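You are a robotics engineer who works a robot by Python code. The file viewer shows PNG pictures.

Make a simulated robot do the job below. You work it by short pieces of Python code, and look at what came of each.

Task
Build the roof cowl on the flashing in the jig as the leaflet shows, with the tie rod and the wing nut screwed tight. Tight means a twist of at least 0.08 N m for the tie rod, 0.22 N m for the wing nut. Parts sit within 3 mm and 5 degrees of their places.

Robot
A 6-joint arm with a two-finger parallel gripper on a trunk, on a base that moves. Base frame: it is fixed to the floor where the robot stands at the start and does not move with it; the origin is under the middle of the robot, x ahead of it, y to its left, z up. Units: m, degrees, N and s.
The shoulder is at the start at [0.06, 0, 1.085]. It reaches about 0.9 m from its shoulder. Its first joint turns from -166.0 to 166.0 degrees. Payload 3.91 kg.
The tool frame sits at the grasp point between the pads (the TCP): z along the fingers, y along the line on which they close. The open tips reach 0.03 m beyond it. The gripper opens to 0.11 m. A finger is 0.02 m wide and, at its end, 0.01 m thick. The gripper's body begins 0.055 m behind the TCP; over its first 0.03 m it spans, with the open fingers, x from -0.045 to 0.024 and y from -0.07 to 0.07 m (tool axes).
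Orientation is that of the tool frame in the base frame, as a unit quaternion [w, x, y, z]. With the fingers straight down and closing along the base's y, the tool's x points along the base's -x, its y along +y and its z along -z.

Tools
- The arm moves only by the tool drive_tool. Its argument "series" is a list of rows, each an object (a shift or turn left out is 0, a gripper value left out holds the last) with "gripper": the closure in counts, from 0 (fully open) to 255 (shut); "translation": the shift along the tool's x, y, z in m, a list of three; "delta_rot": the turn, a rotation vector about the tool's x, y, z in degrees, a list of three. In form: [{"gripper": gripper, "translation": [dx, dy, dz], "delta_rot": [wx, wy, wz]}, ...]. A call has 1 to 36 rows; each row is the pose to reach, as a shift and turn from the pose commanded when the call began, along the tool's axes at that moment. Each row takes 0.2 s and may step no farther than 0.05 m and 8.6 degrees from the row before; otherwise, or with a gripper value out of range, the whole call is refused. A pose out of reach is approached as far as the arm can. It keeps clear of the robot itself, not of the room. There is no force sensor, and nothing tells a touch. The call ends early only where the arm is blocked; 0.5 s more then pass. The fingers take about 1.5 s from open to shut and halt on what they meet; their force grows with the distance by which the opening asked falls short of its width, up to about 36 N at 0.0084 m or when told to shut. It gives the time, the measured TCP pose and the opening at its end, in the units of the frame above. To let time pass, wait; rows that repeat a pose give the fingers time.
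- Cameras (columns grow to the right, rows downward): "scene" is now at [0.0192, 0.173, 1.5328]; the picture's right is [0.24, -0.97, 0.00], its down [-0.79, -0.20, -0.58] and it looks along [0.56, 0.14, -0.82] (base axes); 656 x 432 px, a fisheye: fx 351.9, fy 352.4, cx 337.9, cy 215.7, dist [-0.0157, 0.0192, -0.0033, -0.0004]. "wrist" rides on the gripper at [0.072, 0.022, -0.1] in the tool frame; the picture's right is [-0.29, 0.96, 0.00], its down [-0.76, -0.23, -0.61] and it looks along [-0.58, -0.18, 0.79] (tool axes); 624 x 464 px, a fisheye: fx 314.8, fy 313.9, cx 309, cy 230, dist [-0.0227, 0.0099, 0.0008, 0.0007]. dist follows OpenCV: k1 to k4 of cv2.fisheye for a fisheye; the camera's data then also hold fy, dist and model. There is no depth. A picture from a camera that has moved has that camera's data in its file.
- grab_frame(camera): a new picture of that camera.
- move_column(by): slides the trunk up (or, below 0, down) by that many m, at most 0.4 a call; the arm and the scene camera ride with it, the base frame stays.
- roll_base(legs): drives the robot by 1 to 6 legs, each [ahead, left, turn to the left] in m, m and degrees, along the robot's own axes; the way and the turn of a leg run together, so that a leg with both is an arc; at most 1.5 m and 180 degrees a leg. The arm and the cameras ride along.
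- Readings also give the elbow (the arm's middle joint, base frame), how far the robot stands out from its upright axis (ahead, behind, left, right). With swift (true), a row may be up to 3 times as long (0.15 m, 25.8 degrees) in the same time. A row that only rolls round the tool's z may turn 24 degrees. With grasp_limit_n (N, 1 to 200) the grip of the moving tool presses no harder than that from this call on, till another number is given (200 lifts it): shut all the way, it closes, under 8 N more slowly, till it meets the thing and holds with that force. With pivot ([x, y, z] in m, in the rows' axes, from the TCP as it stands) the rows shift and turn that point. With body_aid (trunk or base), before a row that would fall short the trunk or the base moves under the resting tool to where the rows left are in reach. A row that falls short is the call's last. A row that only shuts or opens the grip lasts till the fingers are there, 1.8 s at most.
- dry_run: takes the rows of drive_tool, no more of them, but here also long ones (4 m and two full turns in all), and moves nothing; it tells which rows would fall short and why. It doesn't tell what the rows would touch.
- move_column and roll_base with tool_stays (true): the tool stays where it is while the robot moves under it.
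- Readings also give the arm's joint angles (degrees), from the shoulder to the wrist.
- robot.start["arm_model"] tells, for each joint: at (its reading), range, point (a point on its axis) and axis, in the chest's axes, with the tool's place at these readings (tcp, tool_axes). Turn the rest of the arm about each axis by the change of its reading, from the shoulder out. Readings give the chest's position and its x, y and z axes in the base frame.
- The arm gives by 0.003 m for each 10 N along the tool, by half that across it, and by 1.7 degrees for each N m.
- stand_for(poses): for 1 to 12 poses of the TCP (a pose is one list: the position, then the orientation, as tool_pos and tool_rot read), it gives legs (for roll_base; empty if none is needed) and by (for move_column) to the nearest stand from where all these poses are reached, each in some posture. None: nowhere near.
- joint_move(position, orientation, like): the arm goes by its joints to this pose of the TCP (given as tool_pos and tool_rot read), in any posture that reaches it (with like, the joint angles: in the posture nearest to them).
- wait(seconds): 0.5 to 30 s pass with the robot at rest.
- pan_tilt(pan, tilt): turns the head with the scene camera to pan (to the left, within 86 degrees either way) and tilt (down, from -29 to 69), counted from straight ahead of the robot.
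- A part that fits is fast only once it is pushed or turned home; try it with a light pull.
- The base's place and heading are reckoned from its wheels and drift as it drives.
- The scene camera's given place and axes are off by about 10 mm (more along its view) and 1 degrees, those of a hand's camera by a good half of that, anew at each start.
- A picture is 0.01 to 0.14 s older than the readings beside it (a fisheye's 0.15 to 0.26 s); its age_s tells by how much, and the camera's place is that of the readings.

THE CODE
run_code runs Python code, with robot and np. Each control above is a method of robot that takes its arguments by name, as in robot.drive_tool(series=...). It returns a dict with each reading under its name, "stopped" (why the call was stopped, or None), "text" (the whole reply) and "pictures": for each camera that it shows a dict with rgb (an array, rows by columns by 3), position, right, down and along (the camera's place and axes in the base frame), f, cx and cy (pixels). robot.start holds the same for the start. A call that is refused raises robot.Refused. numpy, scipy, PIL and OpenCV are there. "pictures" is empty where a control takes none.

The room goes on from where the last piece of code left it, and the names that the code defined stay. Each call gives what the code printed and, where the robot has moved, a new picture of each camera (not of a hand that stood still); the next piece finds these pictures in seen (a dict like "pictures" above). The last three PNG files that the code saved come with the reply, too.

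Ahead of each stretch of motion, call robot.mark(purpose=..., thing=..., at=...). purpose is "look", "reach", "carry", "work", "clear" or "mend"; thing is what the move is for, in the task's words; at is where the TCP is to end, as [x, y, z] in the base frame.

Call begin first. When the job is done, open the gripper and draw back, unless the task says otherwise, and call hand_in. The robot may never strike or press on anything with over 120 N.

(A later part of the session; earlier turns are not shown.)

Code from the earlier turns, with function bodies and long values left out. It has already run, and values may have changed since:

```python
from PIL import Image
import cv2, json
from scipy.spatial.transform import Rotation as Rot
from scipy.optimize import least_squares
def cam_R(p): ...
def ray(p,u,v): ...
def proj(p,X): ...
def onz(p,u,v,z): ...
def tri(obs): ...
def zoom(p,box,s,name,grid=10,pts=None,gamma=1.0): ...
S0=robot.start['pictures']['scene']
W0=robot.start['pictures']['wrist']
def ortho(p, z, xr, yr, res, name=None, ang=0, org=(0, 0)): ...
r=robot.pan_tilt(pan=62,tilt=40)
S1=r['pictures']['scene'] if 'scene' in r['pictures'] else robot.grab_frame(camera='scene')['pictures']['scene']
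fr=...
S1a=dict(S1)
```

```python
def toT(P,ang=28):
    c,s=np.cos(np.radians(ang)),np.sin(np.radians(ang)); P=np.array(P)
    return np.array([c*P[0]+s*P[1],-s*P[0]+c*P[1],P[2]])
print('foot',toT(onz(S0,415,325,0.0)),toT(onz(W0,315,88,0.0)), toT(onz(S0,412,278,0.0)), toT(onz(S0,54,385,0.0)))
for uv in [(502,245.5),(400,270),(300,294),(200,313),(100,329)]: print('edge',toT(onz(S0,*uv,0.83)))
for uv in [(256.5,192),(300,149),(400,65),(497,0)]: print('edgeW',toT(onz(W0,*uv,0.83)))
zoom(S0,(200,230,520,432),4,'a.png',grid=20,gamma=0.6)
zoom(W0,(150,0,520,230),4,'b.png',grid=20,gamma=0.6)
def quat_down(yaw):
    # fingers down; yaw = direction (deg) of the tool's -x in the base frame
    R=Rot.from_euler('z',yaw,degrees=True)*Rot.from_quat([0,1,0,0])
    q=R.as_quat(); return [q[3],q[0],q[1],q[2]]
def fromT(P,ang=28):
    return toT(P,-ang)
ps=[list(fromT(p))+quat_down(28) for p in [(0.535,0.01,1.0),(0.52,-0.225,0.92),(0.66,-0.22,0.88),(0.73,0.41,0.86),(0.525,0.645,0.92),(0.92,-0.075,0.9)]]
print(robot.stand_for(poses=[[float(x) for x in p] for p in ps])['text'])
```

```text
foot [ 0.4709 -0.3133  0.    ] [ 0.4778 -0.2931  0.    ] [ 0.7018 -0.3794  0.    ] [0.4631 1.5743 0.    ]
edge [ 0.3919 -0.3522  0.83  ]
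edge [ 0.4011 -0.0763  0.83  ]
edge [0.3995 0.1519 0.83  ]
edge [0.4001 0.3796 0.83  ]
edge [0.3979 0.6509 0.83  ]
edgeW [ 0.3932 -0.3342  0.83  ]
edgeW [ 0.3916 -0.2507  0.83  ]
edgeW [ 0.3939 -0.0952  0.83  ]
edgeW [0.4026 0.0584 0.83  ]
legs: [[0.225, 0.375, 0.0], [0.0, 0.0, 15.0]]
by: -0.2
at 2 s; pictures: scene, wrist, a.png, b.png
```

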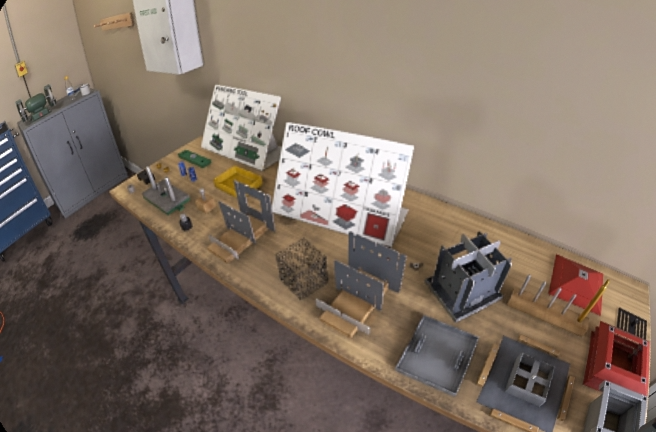

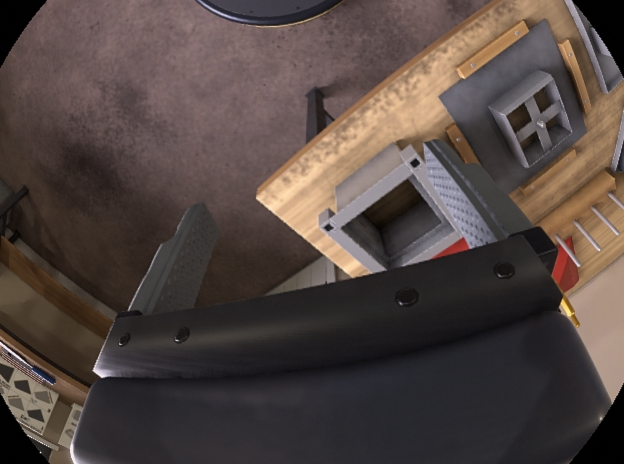

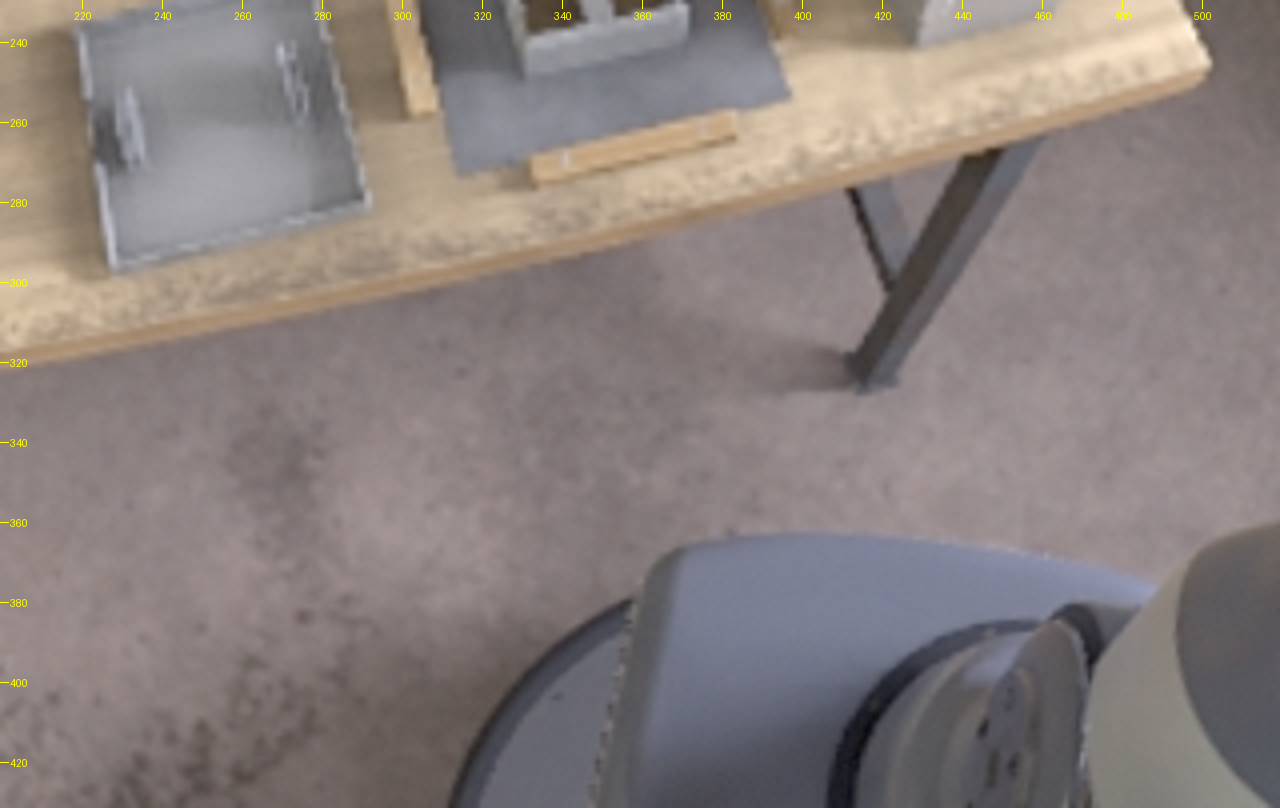

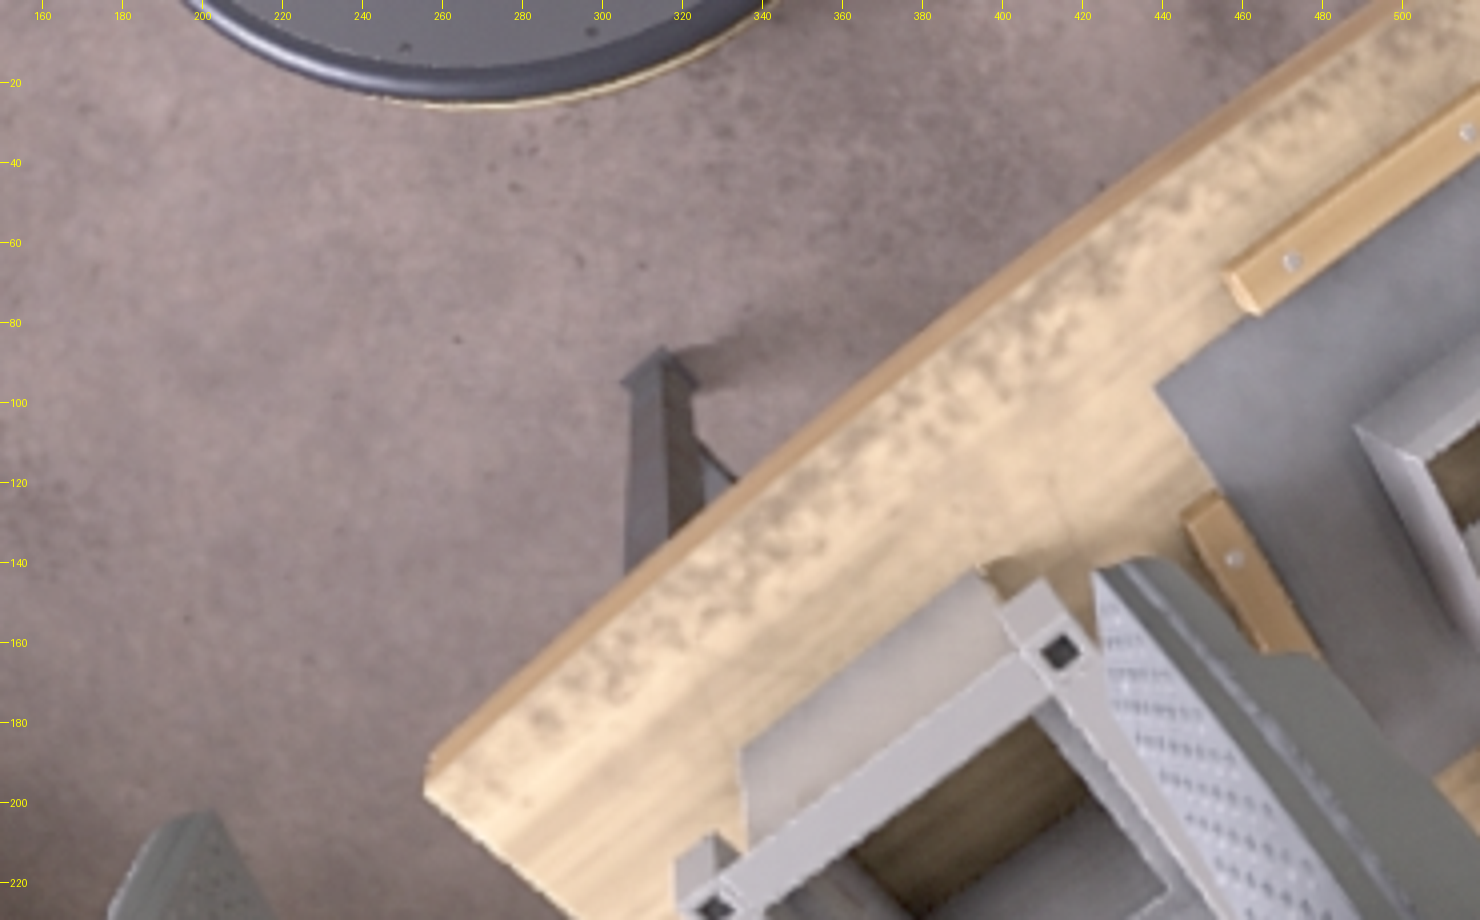

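```python
tgt=fromT((0.165,0.10,0)); th=np.radians(28)
v=toT(tgt,14)*(th/2)/np.sin(th/2)
print(v)
robot.mark(purpose='reach',thing='tie rod',at=[float(x) for x in fromT((0.563,0.095,1.085))])
r=robot.roll_base(legs=[[float(v[0]),float(v[1]),28.0]])
print(r['text'])
r=robot.pan_tilt(pan=-10,tilt=56)
print(r['text'])
```

```text
[0.1373 0.1383 0.    ]
t: 3.2
tool_pos: [0.4538, 0.3528, 1.0836]
tool_rot: [0.0, -0.241, 0.971, -0.002]
grip_width: 0.11
joint angles: [0.8, 11.0, 0.0, 102.1, -0.1, 67.0, -0.8]
elbow: [0.1883, 0.2145, 1.4492]
trunk travel left (down, up): [-0.525, 0.065]
robot x, y, heading: [0.1016, 0.1683, 27.8]
stands out: [0.444, 0.296, 0.296, 0.296]
chest position: [0.0998, 0.1723, 1.0851]
chest axes: [[0.8842, 0.467, -0.0014], [-0.467, 0.8842, -0.0019], [0.0003, 0.0023, 1.0]]
head pan, tilt: [61.9, 39.9]
t: 5.0
tool_pos: [0.4525, 0.3514, 1.0833]
tool_rot: [0.001, -0.24, 0.971, -0.001]
grip_width: 0.11
joint angles: [0.8, 11.0, 0.0, 102.1, 0.0, 67.0, -0.8]
elbow: [0.1883, 0.2145, 1.4492]
trunk travel left (down, up): [-0.525, 0.065]
robot x, y, heading: [0.1016, 0.1682, 27.8]
stands out: [0.443, 0.296, 0.296, 0.296]
chest position: [0.0989, 0.1707, 1.0848]
chest axes: [[0.8842, 0.467, -0.0003], [-0.467, 0.8842, -0.0004], [0.0001, 0.0005, 1.0]]
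head pan, tilt: [-10.0, 56.1]
at 5 s; pictures: scene, wrist
```

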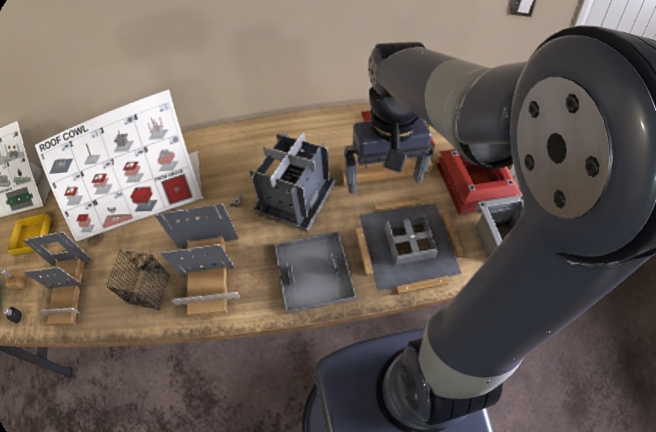

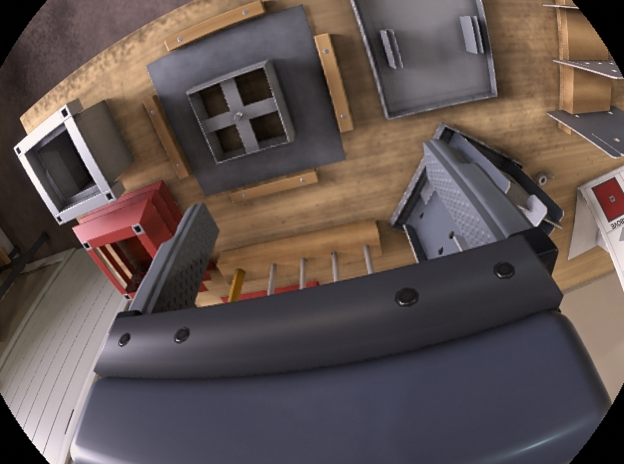

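```python
RT=Rot.from_euler('z',-28,degrees=True).as_matrix()  # base -> bench frame
def q2R(q): return Rot.from_quat([q[1],q[2],q[3],q[0]]).as_matrix()
def R2q(R):
    q=Rot.from_matrix(R).as_quat(); return [float(q[3]),float(q[0]),float(q[1]),float(q[2])]
def camT(p):
    d=dict(p)
    for k in ('position','right','down','along'): d[k]=RT@np.array(p[k],float)
    return d
PICS={}
def snap(name,cams=('scene','wrist'),n=3):
    for c in cams:
        rs=[robot.grab_frame(camera=c) for i in range(n)]
        p=camT(rs[-1]['pictures'][c]); p['rgb']=np.mean([x['pictures'][c]['rgb'].astype(float) for x in rs],0).round().astype(np.uint8)
        p['kind']=c; p['stand']=1
        p['read']={k:v for k,v in rs[-1].items() if k not in('pictures',)}
        PICS[c[0].upper()+name]=p
    return rs[-1]
for k,p in (('S0',S0),('S1',S1a),('W0',W0)):
    PICS[k]=camT(p); PICS[k]['kind']='scene' if k[0]=='S' else 'wrist'; PICS[k]['stand']=0
rr=snap('2')
print(rr['text'], rr.keys())
for k in ('W0','W2'):
    p=PICS[k]; rd=robot.start if k=='W0' else r
    Rt=RT@q2R(rd['tool_rot']); pt=RT@np.array(rd['tool_pos'])
    print(k,Rt.T@(p['position']-pt)); print(Rt.T@cam_R(p))
print(r['tool_rot'],r['tool_pos'],r['joint angles'])
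print(PICS['W2']['position'],RT@seen['wrist']['position'])
p=PICS['W2']
pts=[pt+Rt@np.array([x,y,z]) for x in(-.01,.01) for y in(-.065,-.055,.055,.065) for z in (0.03,)]
zoom(p,(100,120,300,340),5,'a.png',pts=proj(p,pts),gamma=0.7)
zoom(p,(380,100,580,300),5,'b.png',pts=proj(p,pts),gamma=0.7)
zoom(p,(0,0,390,310),4,'c.png',grid=20)
```

```text
taken dict_keys(['stopped', 'text', 'taken', 'pictures'])
W0 [ 0.0712  0.0218 -0.0979]
[[-0.2938 -0.7598 -0.5799]
 [ 0.9558 -0.2319 -0.1806]
 [ 0.0027 -0.6074  0.7945]]
W2 [ 0.0694  0.02   -0.1005]
[[-0.2898 -0.7618 -0.5794]
 [ 0.9571 -0.2308 -0.1753]
 [-0.0002 -0.6053  0.796 ]]
[0.001, -0.24, 0.971, -0.001] [0.4525, 0.3514, 1.0833] [0.8, 11.0, 0.0, 102.1, 0.0, 67.0, -0.8]
[0.495  0.1184 1.1836] [0.495  0.1184 1.1836]
at 5 s; pictures: a.png, b.png, c.png
```

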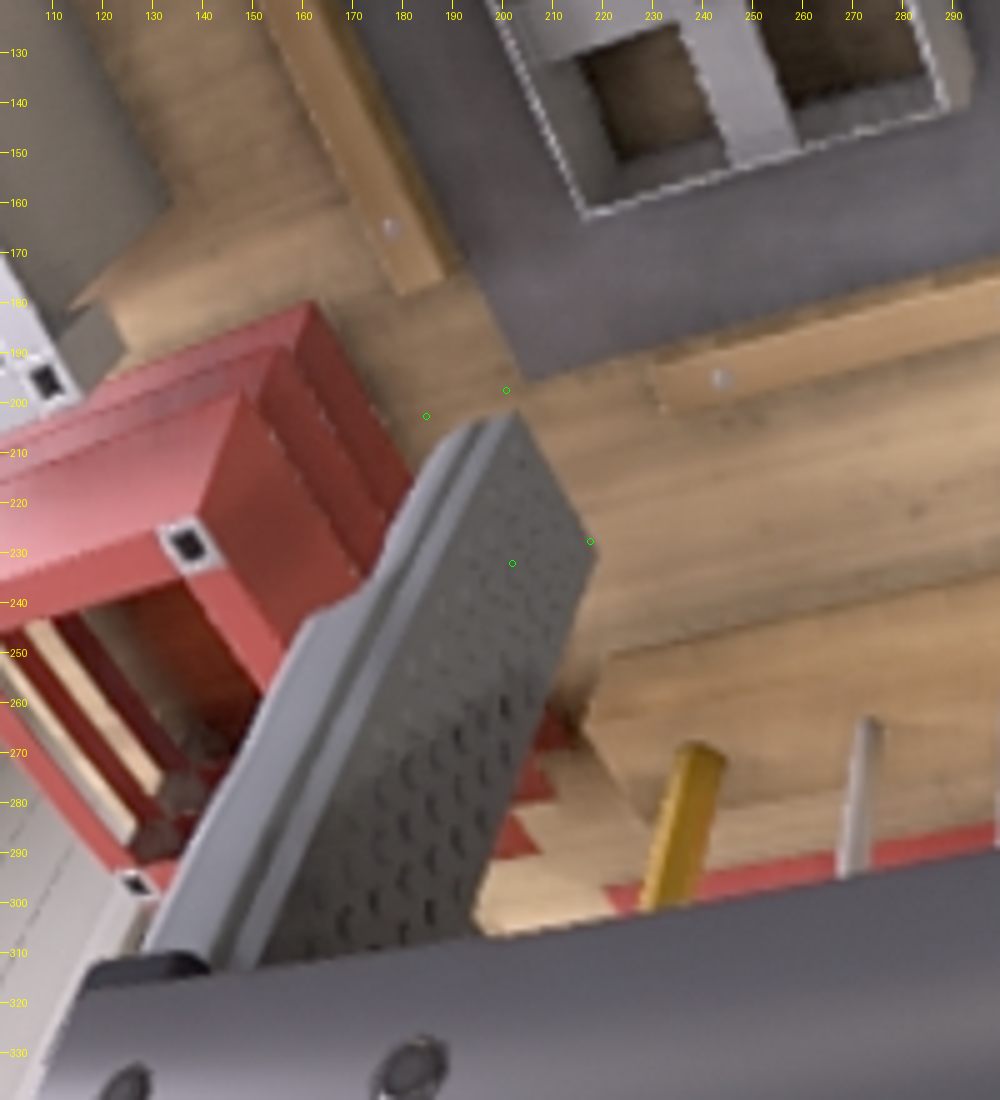

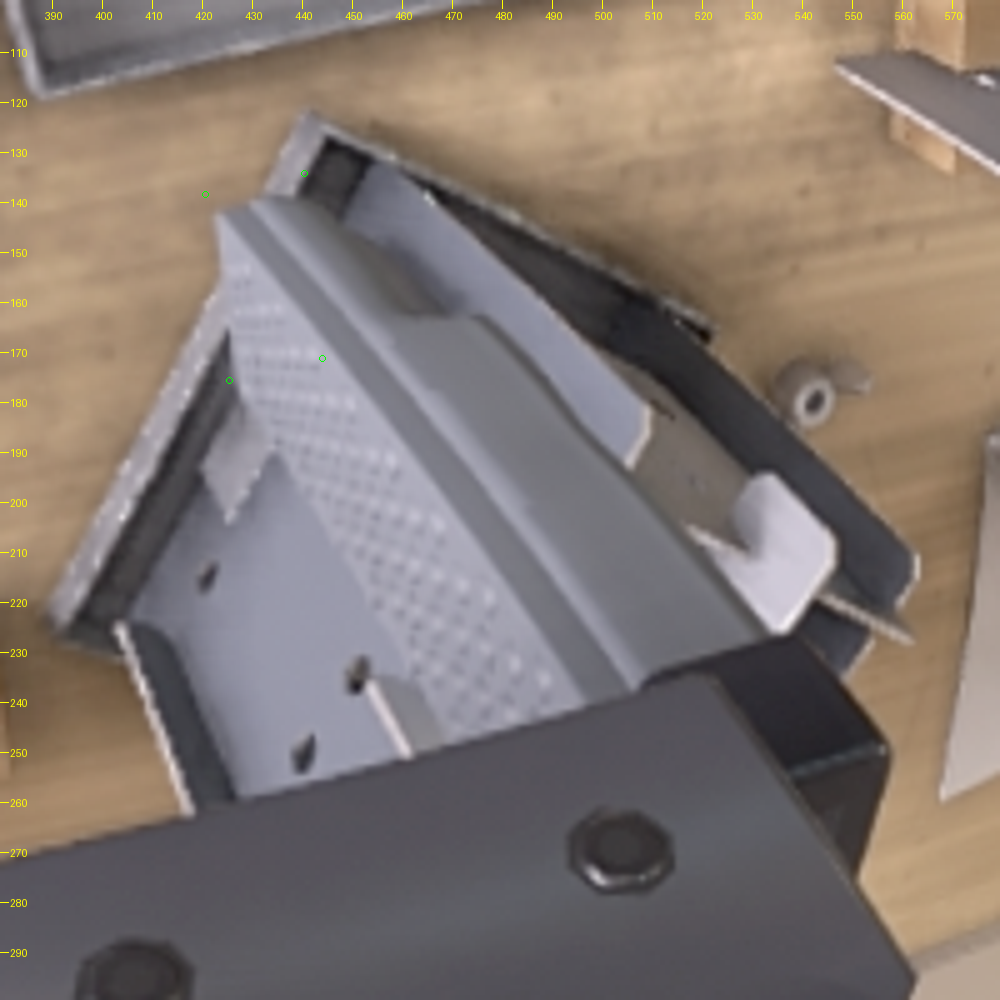

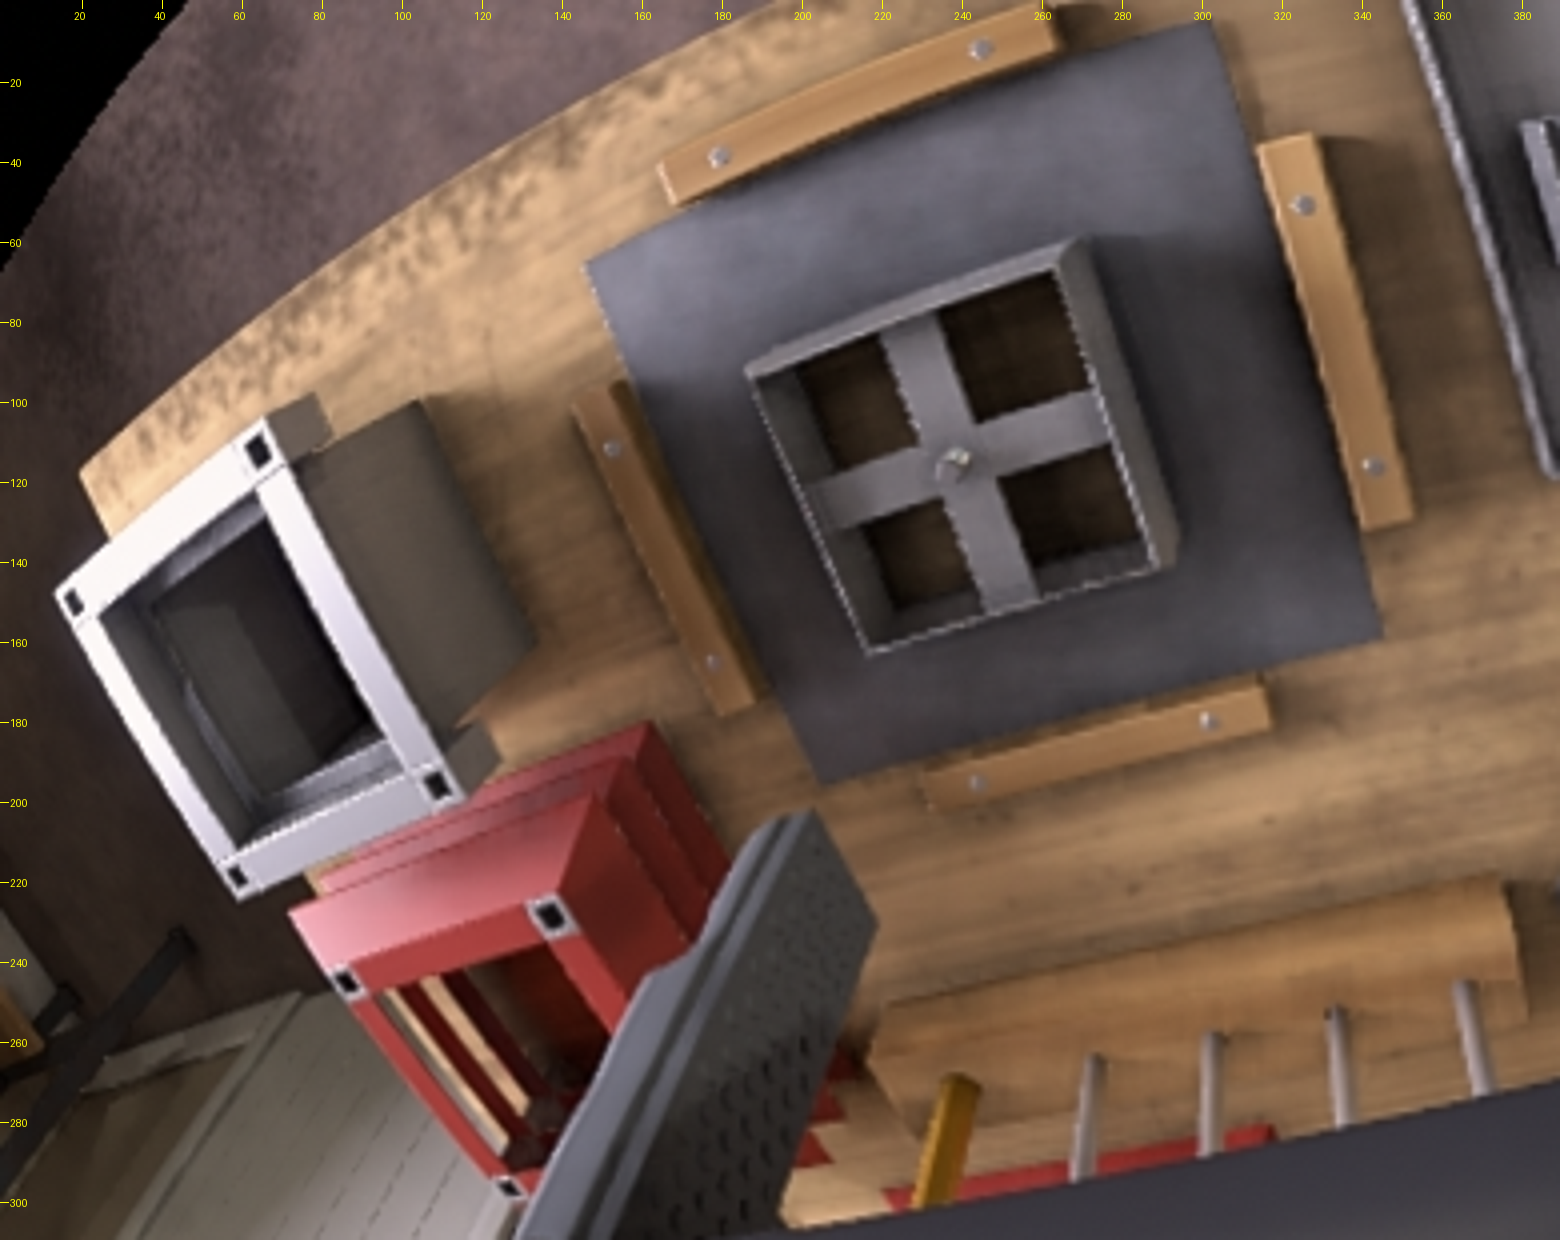

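```python
zoom(PICS['S2'],(340,100,540,305),7,'a.png')
zoom(PICS['S2'],(30,85,250,330),6,'b.png')
zoom(PICS['W2'],(340,0,624,300),5,'c.png',grid=20)
```

```text
at 5 s; pictures: a.png, b.png, c.png
```

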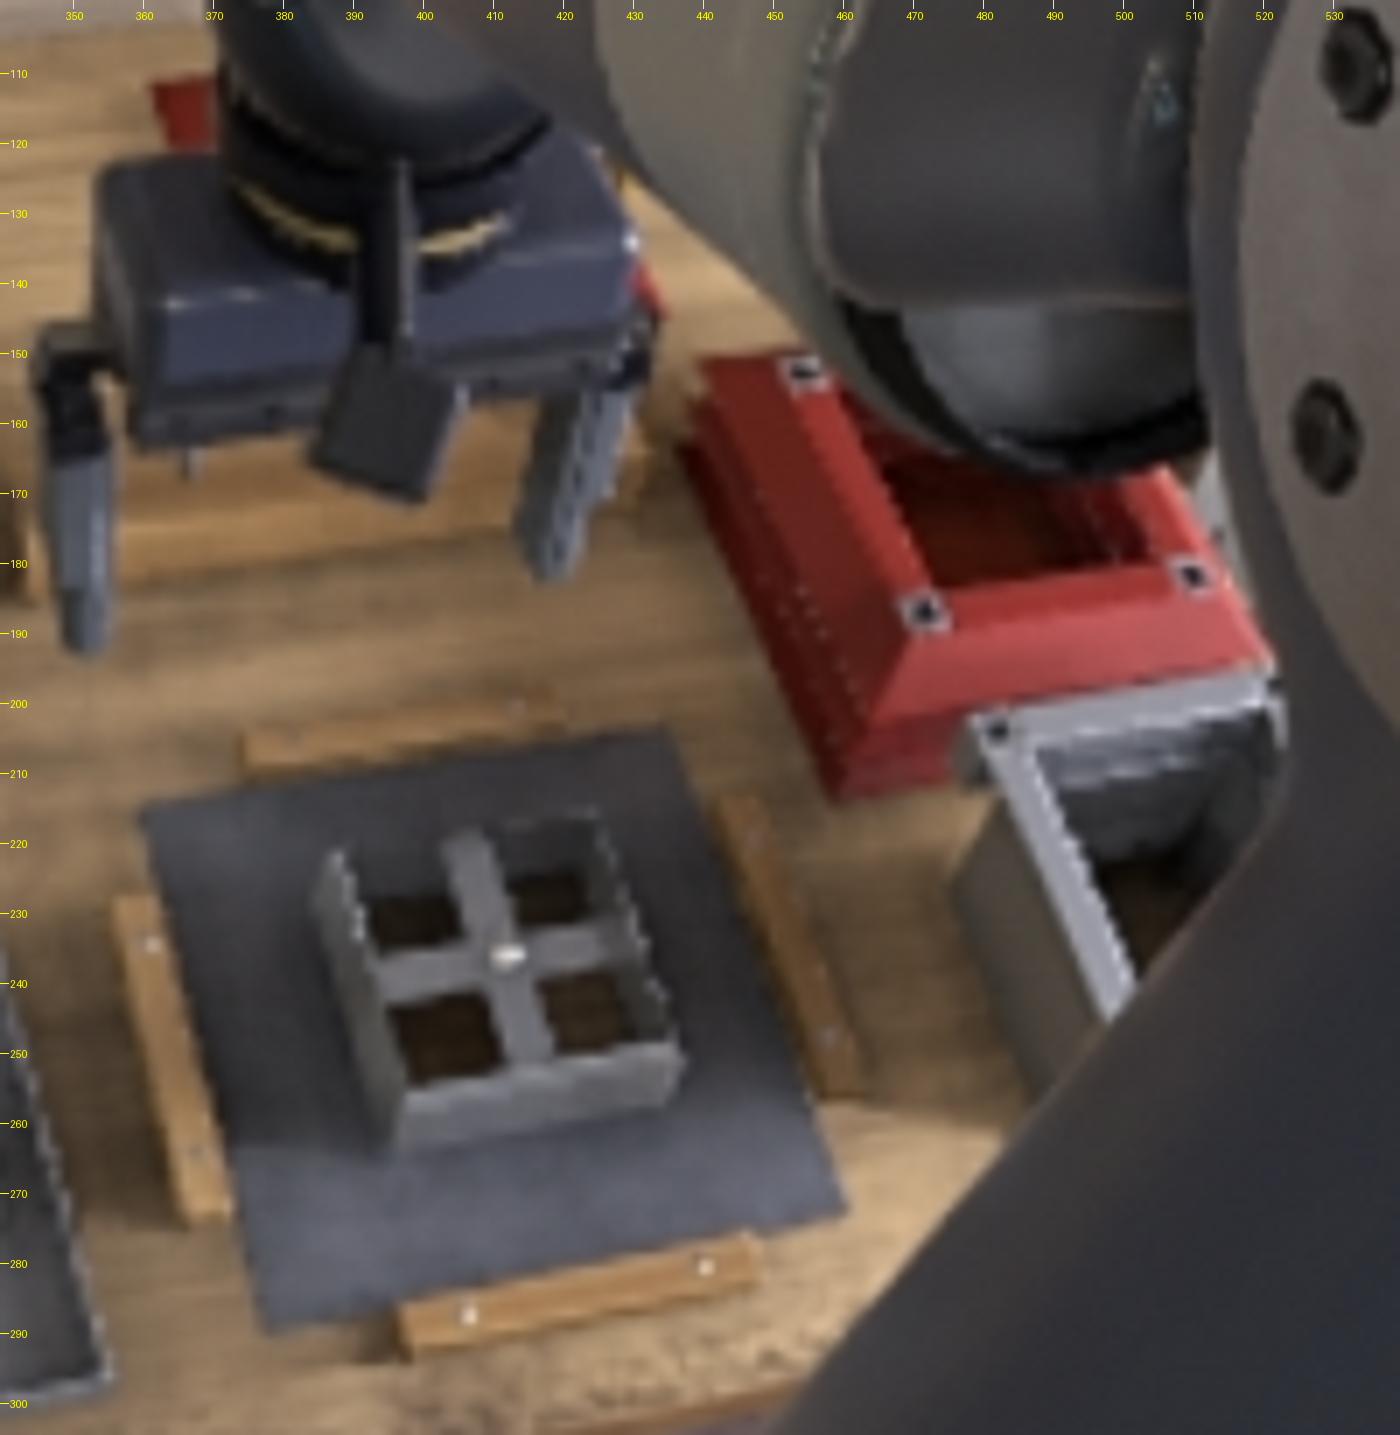

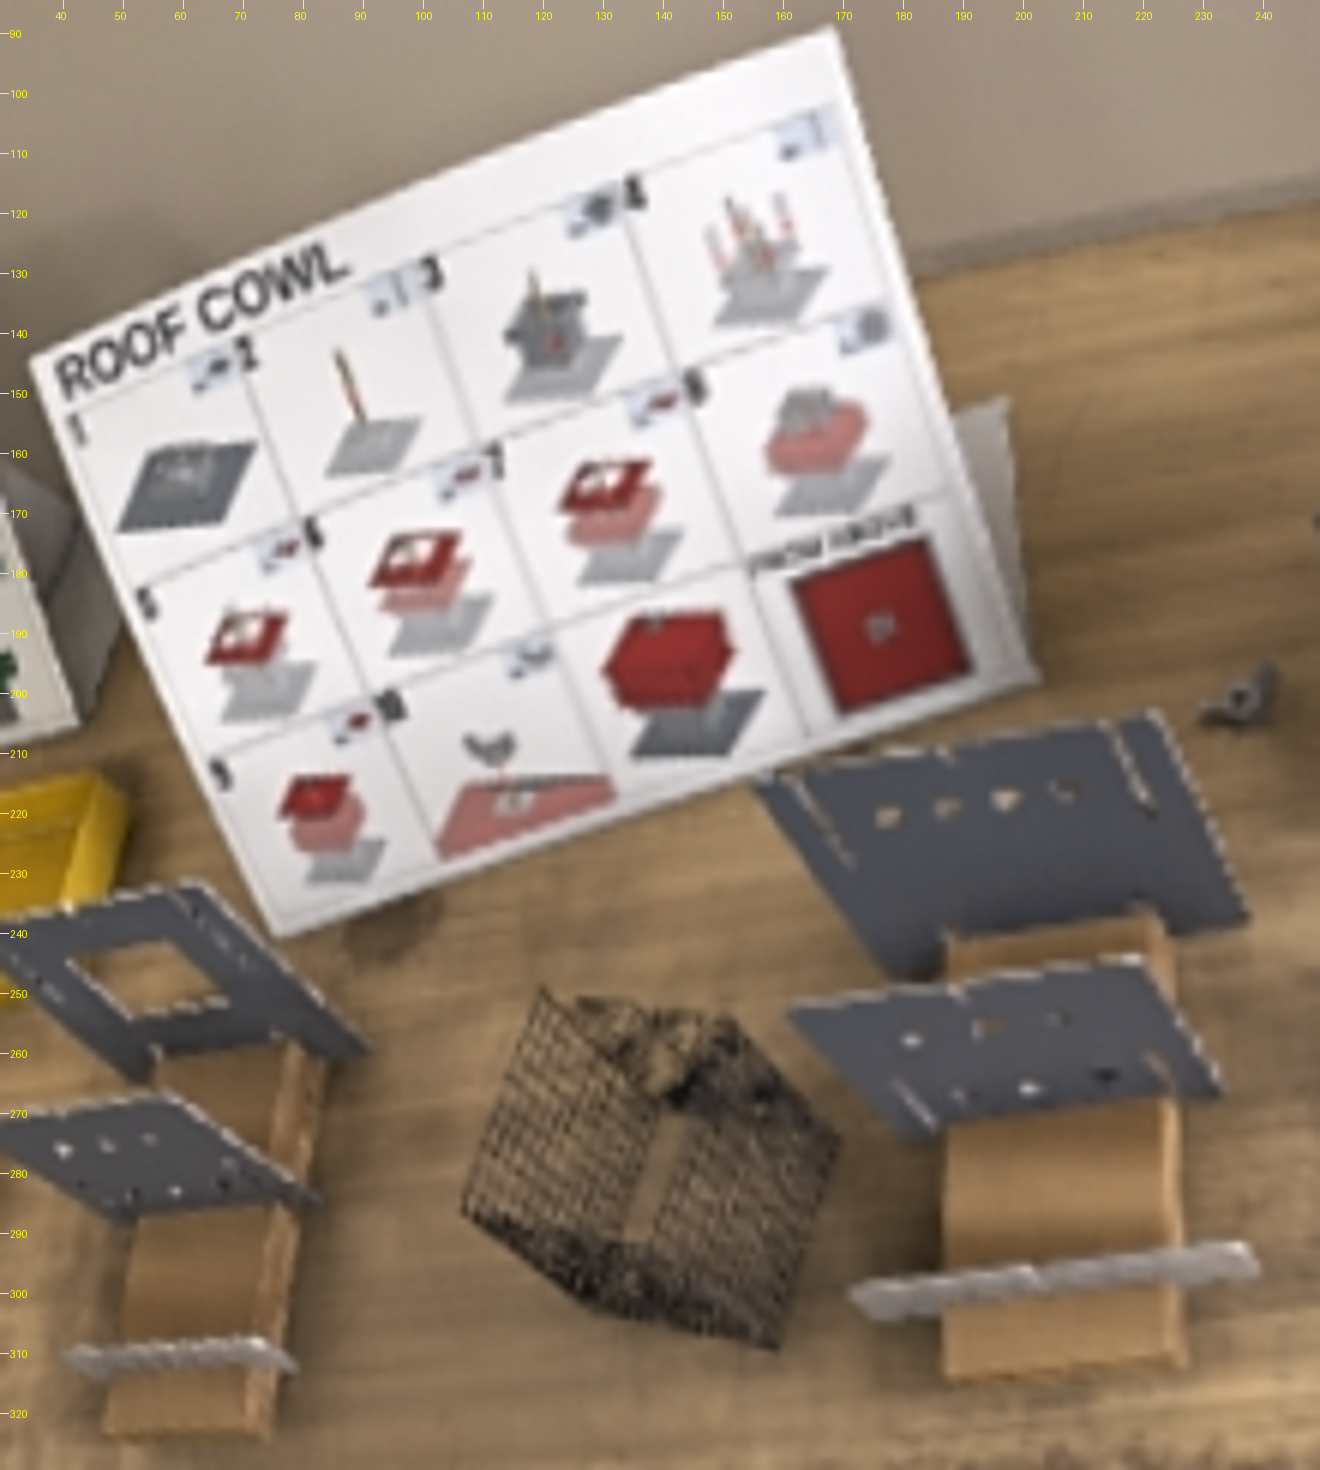

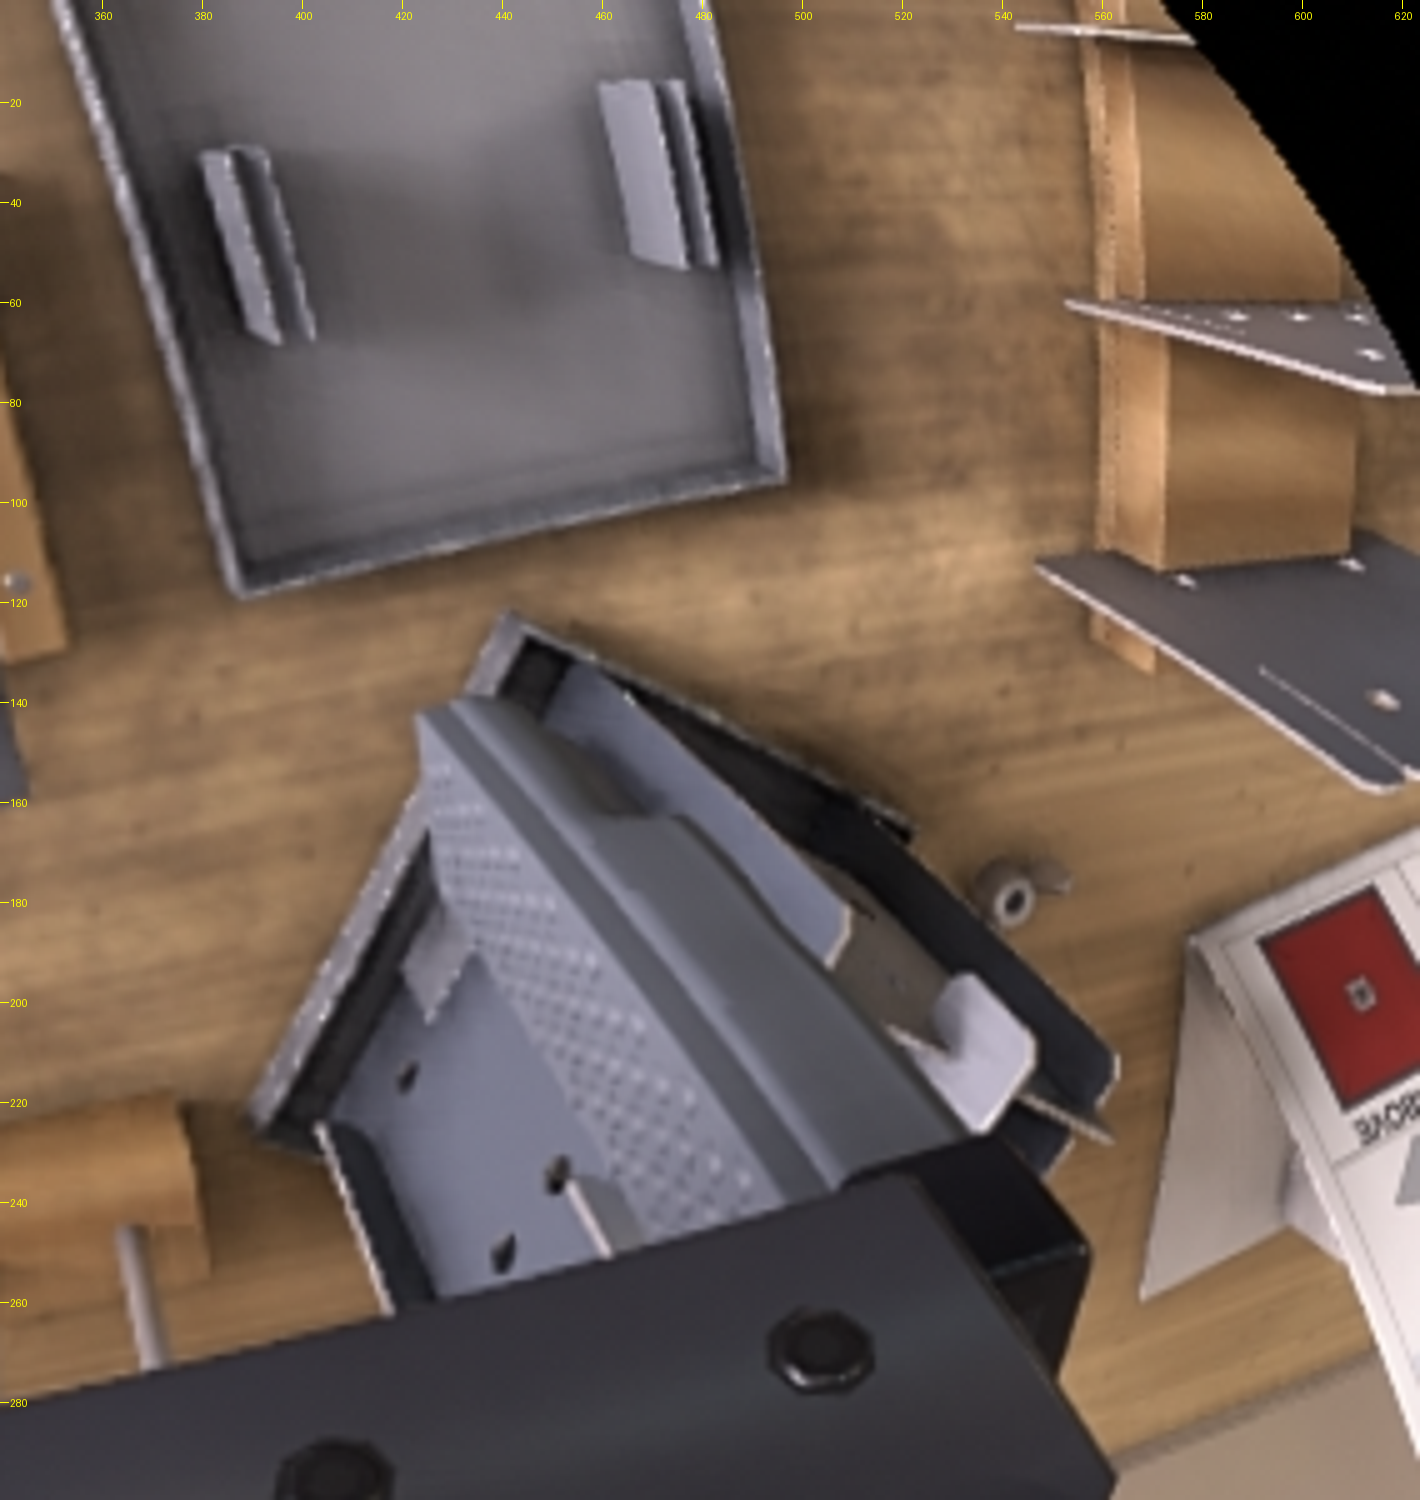

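```python
def T4(R,p):
    T=np.eye(4); T[:3,:3]=R; T[:3,3]=p; return T
def expT(v): return T4(Rot.from_rotvec(v[3:6]).as_matrix(),v[:3])
def logT(T): return np.r_[T[:3,3],Rot.from_matrix(T[:3,:3]).as_rotvec()]
def orth(R):
    U,_,V=np.linalg.svd(R); return U@V
inv=np.linalg.inv
def camT4(p): return T4(orth(cam_R(p)),p['position'])
def toolT(rd): return T4(RT@q2R(rd['tool_rot']),RT@np.array(rd['tool_pos']))
PICS['W0']['tool']=toolT(robot.start); PICS['W2']['tool']=toolT(r)
a=np.radians(17); al=np.array([-np.cos(a)*0.606,-np.sin(a)*0.606,0.7955]); al/=np.linalg.norm(al); ri=np.array([-np.sin(a),np.cos(a),0])
X0=T4(np.array([ri,np.cross(al,ri),al]).T,[0.0715,0.0215,-0.0995]); print(X0)
def projT(p,T,X):
    c=(np.atleast_2d(X)-T[:3,3])@T[:3,:3]
    r=np.maximum(np.hypot(c[:,0],c[:,1]),1e-12); t=np.arctan2(r,c[:,2]); k=p['dist']
    td=t*(1+k[0]*t**2+k[1]*t**4+k[2]*t**6+k[3]*t**8)
    return np.stack([p['cx']+p['f']*td*c[:,0]/r,p['cy']+p['fy']*td*c[:,1]/r],1)
def withT(p,T):
    d=dict(p); d['position']=T[:3,3].copy(); d['right'],d['down'],d['along']=T[:3,0].copy(),T[:3,1].copy(),T[:3,2].copy(); return d
def dark_c(p,u,v,rad=5):
    g=p['rgb'].astype(float).mean(2)
    for it in range(3):
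        iu,iv=int(round(u)),int(round(v)); Y,X=np.mgrid[iv-rad-1:iv+rad+2,iu-rad-1:iu+rad+2]
        w=g[Y,X]; m=np.hypot(X-u,Y-v)<=rad
        lo=w[m].min(); hi=np.percentile(w[m],75)
        ww=np.clip((lo+0.6*(hi-lo))-w,0,None)*m
        u,v=(ww*X).sum()/ww.sum(),(ww*Y).sum()/ww.sum()
    return (round(u,2),round(v,2))
def grey_c(p,u,v,rad=5):
    # grey screw head on wood
    c=p['rgb'].astype(float); g=(c[...,2]+1)/(c[...,0]+1)
    for it in range(3):
        iu,iv=int(round(u)),int(round(v)); Y,X=np.mgrid[iv-rad-1:iv+rad+2,iu-rad-1:iu+rad+2]
        w=g[Y,X]; m=np.hypot(X-u,Y-v)<=rad
        hi=w[m].max(); lo=np.percentile(w[m],25)
        ww=np.clip(w-(lo+0.35*(hi-lo)),0,None)*m
        u,v=(ww*X).sum()/ww.sum(),(ww*Y).sum()/ww.sum()
    return (round(u,2),round(v,2))
OBS={}
def ob(pic,d,fn=None,rad=4,s=None):
    for k,uv in d.items():
        uv2=fn(PICS[pic],*uv,rad) if fn else uv
        if np.hypot(uv2[0]-uv[0],uv2[1]-uv[1])>1.5: print('moved',pic,k,uv,uv2); uv2=uv
        OBS.setdefault(k,{})[pic]=(uv2[0],uv2[1],s or (0.3 if fn else 0.6))
ob('W2',dict(sA=(179.2,38.3),sB=(244.7,11.5),sC=(325.3,50.3),sD=(342.7,115.7),sE=(301.3,179.3),sF=(243.7,194.7),sH=(177.5,164.7),sG=(152.3,111.3)),grey_c,4)
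ob('W0',dict(sA=(472.3,64.5),sB=(516.5,32.3),sC=(570,53.5),sD=(585.5,100.5),sE=(567.5,158.7),sF=(532.5,186.5),sG=(457.8,139)),grey_c,3)
ob('S0',dict(sA=(375,261.5),sB=(340.7,269),sC=(303.5,249.5),sD=(298.5,221.5),sE=(320,194),sF=(350.5,189),sG=(394.7,229.7)))
ob('S2',dict(sA=(440,280.4),sB=(406.4,287.2),sC=(367.4,264),sD=(361,234.3),sF=(413,200.3),sG=(458,247.2),sH=(447.2,218.7)))
ob('W2',dict(t_nl=(63.8,111.7),t_nr=(18,149.7),t_fl=(108.5,195.5),t_fr=(59,218.5),l_nl=(137,228.3),l_nr=(86.3,244.7),l_fr=(126.5,296.3),nut=(542.3,179.7)),dark_c,4)
ob('W0',dict(t_nl=(414.3,162.3),t_nr=(327.8,226.8)),dark_c,6)
ob('S0',dict(t_nl=(433.7,225.3),t_nr=(478,214),t_fl=(414.3,185),t_fr=(457,176.5),l_nl=(406,170.3),l_nr=(446,163),l_fl=(390.3,139.7),l_fr=(428.7,133.7),caph=(338.7,111)),dark_c,3)
ob('S2',dict(t_fl=(482,204),l_nl=(471.5,186.7),l_nr=(509.7,181.5),l_fl=(454,152.3),nut=(236,200.3)),dark_c,3)
ob('S1',dict(nut=(415.5,264.5)));ob('S0',dict(nut=(186.5,198.8)))
ob('S0',dict(f_nr=(397,254),f_nl=(313.5,273.5),f_fl=(298,204.5),f_fr=(373,189.5),p4=(337.5,131.5),p3=(320.5,134.5),p2=(303.5,138),p1=(285.7,141.5),rodtop=(359,103),rodbot=(357.3,150)))
ob('W0',dict(f_nr=(437.8,95.8),f_nl=(545,18),f_fl=(586,131.5),p4=(578.5,265),p3=(598.5,249),p2=(617.5,233),rodtop=(577,325),u_nr=(502.5,113.5),u_fr=(527,166.5),u_fl=(571,131),u_nl=(552,78)))
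ob('W2',dict(f_nr=(145.3,65),f_nl=(302,4.5),f_fl=(345,158.5),f_fr=(205,195.5),u_nr=(186.3,93),u_fr=(216.7,162.5),u_fl=(288.5,141),u_nl=(263.5,66),rodbot=(239.5,271),tr_fr=(387,119),tr_fl=(497,96),lf_br=(577,187.3)))
ob('S2',dict(f_nr=(460.5,272.5),f_nl=(377.5,290.3),f_fl=(359,214.3),f_fr=(434.5,203),lf_br=(203,197.7),lf_tr=(168.5,88.7),lf_tl=(34,144),lf_bl=(76,240.7),u_nr=(436.7,248.5),u_nl=(397.3,256)))
ob('S0',dict(lf_tr=(121,99.2),lf_tl=(5,157.3),lf_bl=(46.3,245.5),u_nr=(371,230.5),u_nl=(331,239.3)))
ob('S1',dict(lf_tr=(413.5,144.7),lf_tl=(285.7,121.7),lf_bl=(271.5,212)))
FING={}
SAMEZ=[['sA','sB','sC','sD','sE','sF','sG','sH'],['t_nl','t_nr','t_fl','t_fr'],['l_nl','l_nr','l_fl','l_fr'],['f_nl','f_nr','f_fl','f_fr'],['u_nl','u_nr','u_fl','u_fr'],['p1','p2','p3','p4']]
PT={};CAL={'X':X0.copy(),'S':np.eye(4),'B':np.eye(4)};CAM={}
sig=lambda mm,deg: np.r_[[mm*1e-3]*3,[np.radians(deg)]*3]
def BA(verbose=True):
    pts=[k for k in OBS if len(OBS[k])>=2]
    pics=sorted({c for k in pts for c in OBS[k]})
    for k in pts:
        if k not in PT: PT[k]=tri([(CAM.get(c,PICS[c]),o[0],o[1]) for c,o in OBS[k].items()])[0]
    ip={k:i for i,k in enumerate(pts)}
    dat={c:(np.array([ip[k] for k in pts if c in OBS[k]]),np.array([OBS[k][c] for k in pts if c in OBS[k]])) for c in pics}
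    base={c:(PICS[c].get('est',PICS[c].get('tool')) if PICS[c]['kind']=='wrist' else camT4(PICS[c])) for c in pics}
    camr={c:camT4(PICS[c]) for c in pics}
    n=len(pics)
    def cams(x):
        X=X0@expT(x[:6]);S=expT(x[6:12]);B=expT(np.r_[x[12],x[13],0,0,0,x[14]]);out={};tl={}
        for i,c in enumerate(pics):
            T=base[c]@expT(x[15+6*i:21+6*i]); tl[c]=T
            T=T@(X if PICS[c]['kind']=='wrist' else S)
            out[c]=B@T if PICS[c]['stand']==0 else T
        return X,S,B,out,tl
    def res(x,split=False):
        X,S,B,C,tl=cams(x);P=x[15+6*n:].reshape(-1,3)
        R=[];im={}
        for c in pics:
            idx,o=dat[c]; e=projT(PICS[c],C[c],P[idx])-o[:,:2]; im[c]=e
            e=(e/o[:,2:]).ravel(); R.append(np.sign(e)*np.sqrt(8*(np.sqrt(1+e*e/4)-1)))
        if split: return im
        R+=[x[:6]/sig(4,0.5),x[6:12]/sig(9,0.9),x[12:15]/np.array([.005,.005,.008])]
        for i,c in enumerate(pics):
            if PICS[c]['kind']=='wrist':
                if 'est' in PICS[c]: R.append(x[15+6*i:21+6*i]/sig(*PICS[c].get('sg',(0.35,0.06))))
                else: R+=[x[15+6*i:21+6*i]/sig(0.8,0.12),logT(inv(tl[c]@X0)@camr[c])/sig(1.0,0.15)]
            else: R.append(x[15+6*i:21+6*i]/sig(1.0,0.15))
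        for g in SAMEZ:
            z=np.array([P[ip[k],2] for k in g if k in ip])
            if len(z)>1:R.append((z-z.mean())/0.0002)
        for k,(Pf,uv,s) in FING.items(): R.append(((projT(PICS['W2'],X,Pf)[0]-uv)/s))
        return np.concatenate(R)
    x=np.r_[logT(inv(X0)@CAL['X']),logT(CAL['S']),logT(CAL['B'])[[0,1,5]],np.zeros(6*n),np.array([PT[k] for k in pts]).ravel()]
    s=least_squares(res,x,x_scale=1e-3,method='lm',max_nfev=20*len(x))
    X,S,B,C,tl=cams(s.x);CAL.update(X=X,S=S,B=B)
    P=s.x[15+6*n:].reshape(-1,3)
    for k in pts: PT[k]=P[ip[k]]
    for c in pics: CAM[c]=withT(PICS[c],C[c]); CAM[c]['toolBA']=tl[c]
    sd=np.sqrt(np.diag(inv(s.jac.T@s.jac)))
    im=res(s.x,True)
    print('cost',round(2*s.cost,1),'dof',len(s.fun)-len(x))
    print('X pos',X[:3,3],'d(mm,deg)',s.x[:3]*1e3,np.degrees(s.x[3:6]),'sd',sd[:3]*1e3,np.degrees(sd[3:6]))
    print('S',s.x[6:9]*1e3,np.degrees(s.x[9:12]),'B',s.x[12:15])
    for i,c in enumerate(pics):
        e=im[c]; names=[pts[j] for j in dat[c][0]]
        print(c,'rms %.2f'%np.sqrt((e**2).mean()),np.round(s.x[15+6*i:18+6*i]*1e3,1),np.round(np.degrees(s.x[18+6*i:21+6*i]),2),[(nm,np.round(ee,1).tolist()) for nm,ee in zip(names,e) if np.abs(ee).max()>1.2])
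    if verbose:
        for k in pts: print(k,PT[k],np.round(sd[15+6*n+3*ip[k]:][:3]*1e3,1))
FING={'a':([.01,-.055,.03],(202.3,201.5),2.0),'b':([-.01,-.055,.03],(219,230.5),2.0),'c':([.01,.055,.03],(422.5,142.3),2.0)}
BA()
```

```text
[[-0.2924 -0.7607 -0.5795  0.0715]
 [ 0.9563 -0.2326 -0.1772  0.0215]
 [ 0.     -0.606   0.7955 -0.0995]
 [ 0.      0.      0.      1.    ]]
cost 88.1 dof 147
X pos [ 0.07    0.0208 -0.0999] d(mm,deg) [-0.2504  1.5243  0.6532] [ 0.3794 -0.3797 -0.1401] sd [0.7342 0.7901 1.5591] [0.1988 0.1811 0.1962]
S [ -9.7633 -10.2556   4.9607] [-0.1437  0.1412  1.5192] B [ 0.0011 -0.002  -0.0015]
S0 rms 0.37 [ 0.  -0.1 -0.3] [-0.02  0.01 -0.07] []
S1 rms 0.34 [-0.2  0.1  0. ] [ 0.   -0.09  0.09] []
S2 rms 0.33 [-0.  -0.1  0.3] [0.02 0.08 0.02] []
W0 rms 0.22 [-0.2  0.   0.7] [ 0.1  -0.01  0.07] []
W2 rms 0.17 [-0.7 -0.5 -0.4] [-0.04  0.05 -0.09] []
sA [ 0.449 -0.024  0.826] [1.4 1.5 3.3]
sB [0.4514 0.0567 0.826 ] [1.3 1.2 3.3]
sC [0.5235 0.125  0.826 ] [1.5 1.1 3.3]
sD [0.6041 0.1227 0.826 ] [1.9 1.1 3.3]
sE [0.6722 0.0502 0.826 ] [2.4 1.4 3.3]
sF [ 0.6704 -0.0304  0.826 ] [2.4 1.7 3.3]
sH [ 0.5979 -0.0985  0.826 ] [2.  2.1 3.3]
sG [ 0.5172 -0.0964  0.826 ] [1.6 1.9 3.3]
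t_nl [ 0.4592 -0.1579  0.9043] [1.6 2.2 2.8]
t_nr [ 0.4567 -0.2756  0.9043] [1.9 3.  2.8]
t_fl [ 0.576  -0.1608  0.9044] [1.9 2.3 2.8]
t_fr [ 0.5733 -0.2789  0.9044] [2.2 3.2 2.8]
l_nl [ 0.6396 -0.1678  0.8865] [2.3 2.6 3.1]
l_nr [ 0.6366 -0.2843  0.8865] [2.5 3.4 3.1]
l_fr [ 0.7538 -0.2871  0.8865] [3.3 3.7 3.1]
nut [0.763  0.4107 0.8268] [3.5 2.7 3.9]
l_fl [ 0.7575 -0.1697  0.8865] [3.2 2.9 3.1]
f_nr [ 0.4572 -0.0833  0.8156] [1.6 1.9 3.4]
f_nl [0.4634 0.1174 0.8156] [1.4 1.2 3.4]
f_fl [0.6633 0.1112 0.8156] [2.4 1.3 3.4]
f_fr [ 0.6578 -0.089   0.8156] [2.5 2.2 3.4]
p4 [ 0.7835 -0.0284  0.9257] [3.8 2.1 3. ]
p3 [0.7841 0.017  0.9257] [3.8 2.  3. ]
p2 [0.7842 0.0625 0.9257] [3.7 2.  3. ]
rodtop [ 0.7805 -0.0838  1.0112] [4.3 2.3 2.9]
rodbot [ 0.7796 -0.0836  0.8482] [6.8 4.4 7.6]
u_nr [ 0.5131 -0.0316  0.8519] [1.5 1.6 3.1]
u_fr [ 0.605  -0.0334  0.8519] [2.  1.7 3.1]
u_fl [0.6069 0.0574 0.8519] [1.9 1.3 3.1]
u_nl [0.5176 0.0602 0.8519] [1.5 1.2 3.1]
lf_br [0.8022 0.506  0.8192] [4.8 4.3 5. ]
lf_tr [0.9643 0.5338 1.0745] [24.3  9.9 14.1]
lf_tl [0.9167 0.9746 1.0654] [33.6 32.9 20.8]
lf_bl [0.7488 0.9344 0.8075] [20.3 24.  24.1]
at 5 s; pictures: none, as the robot has not moved
```

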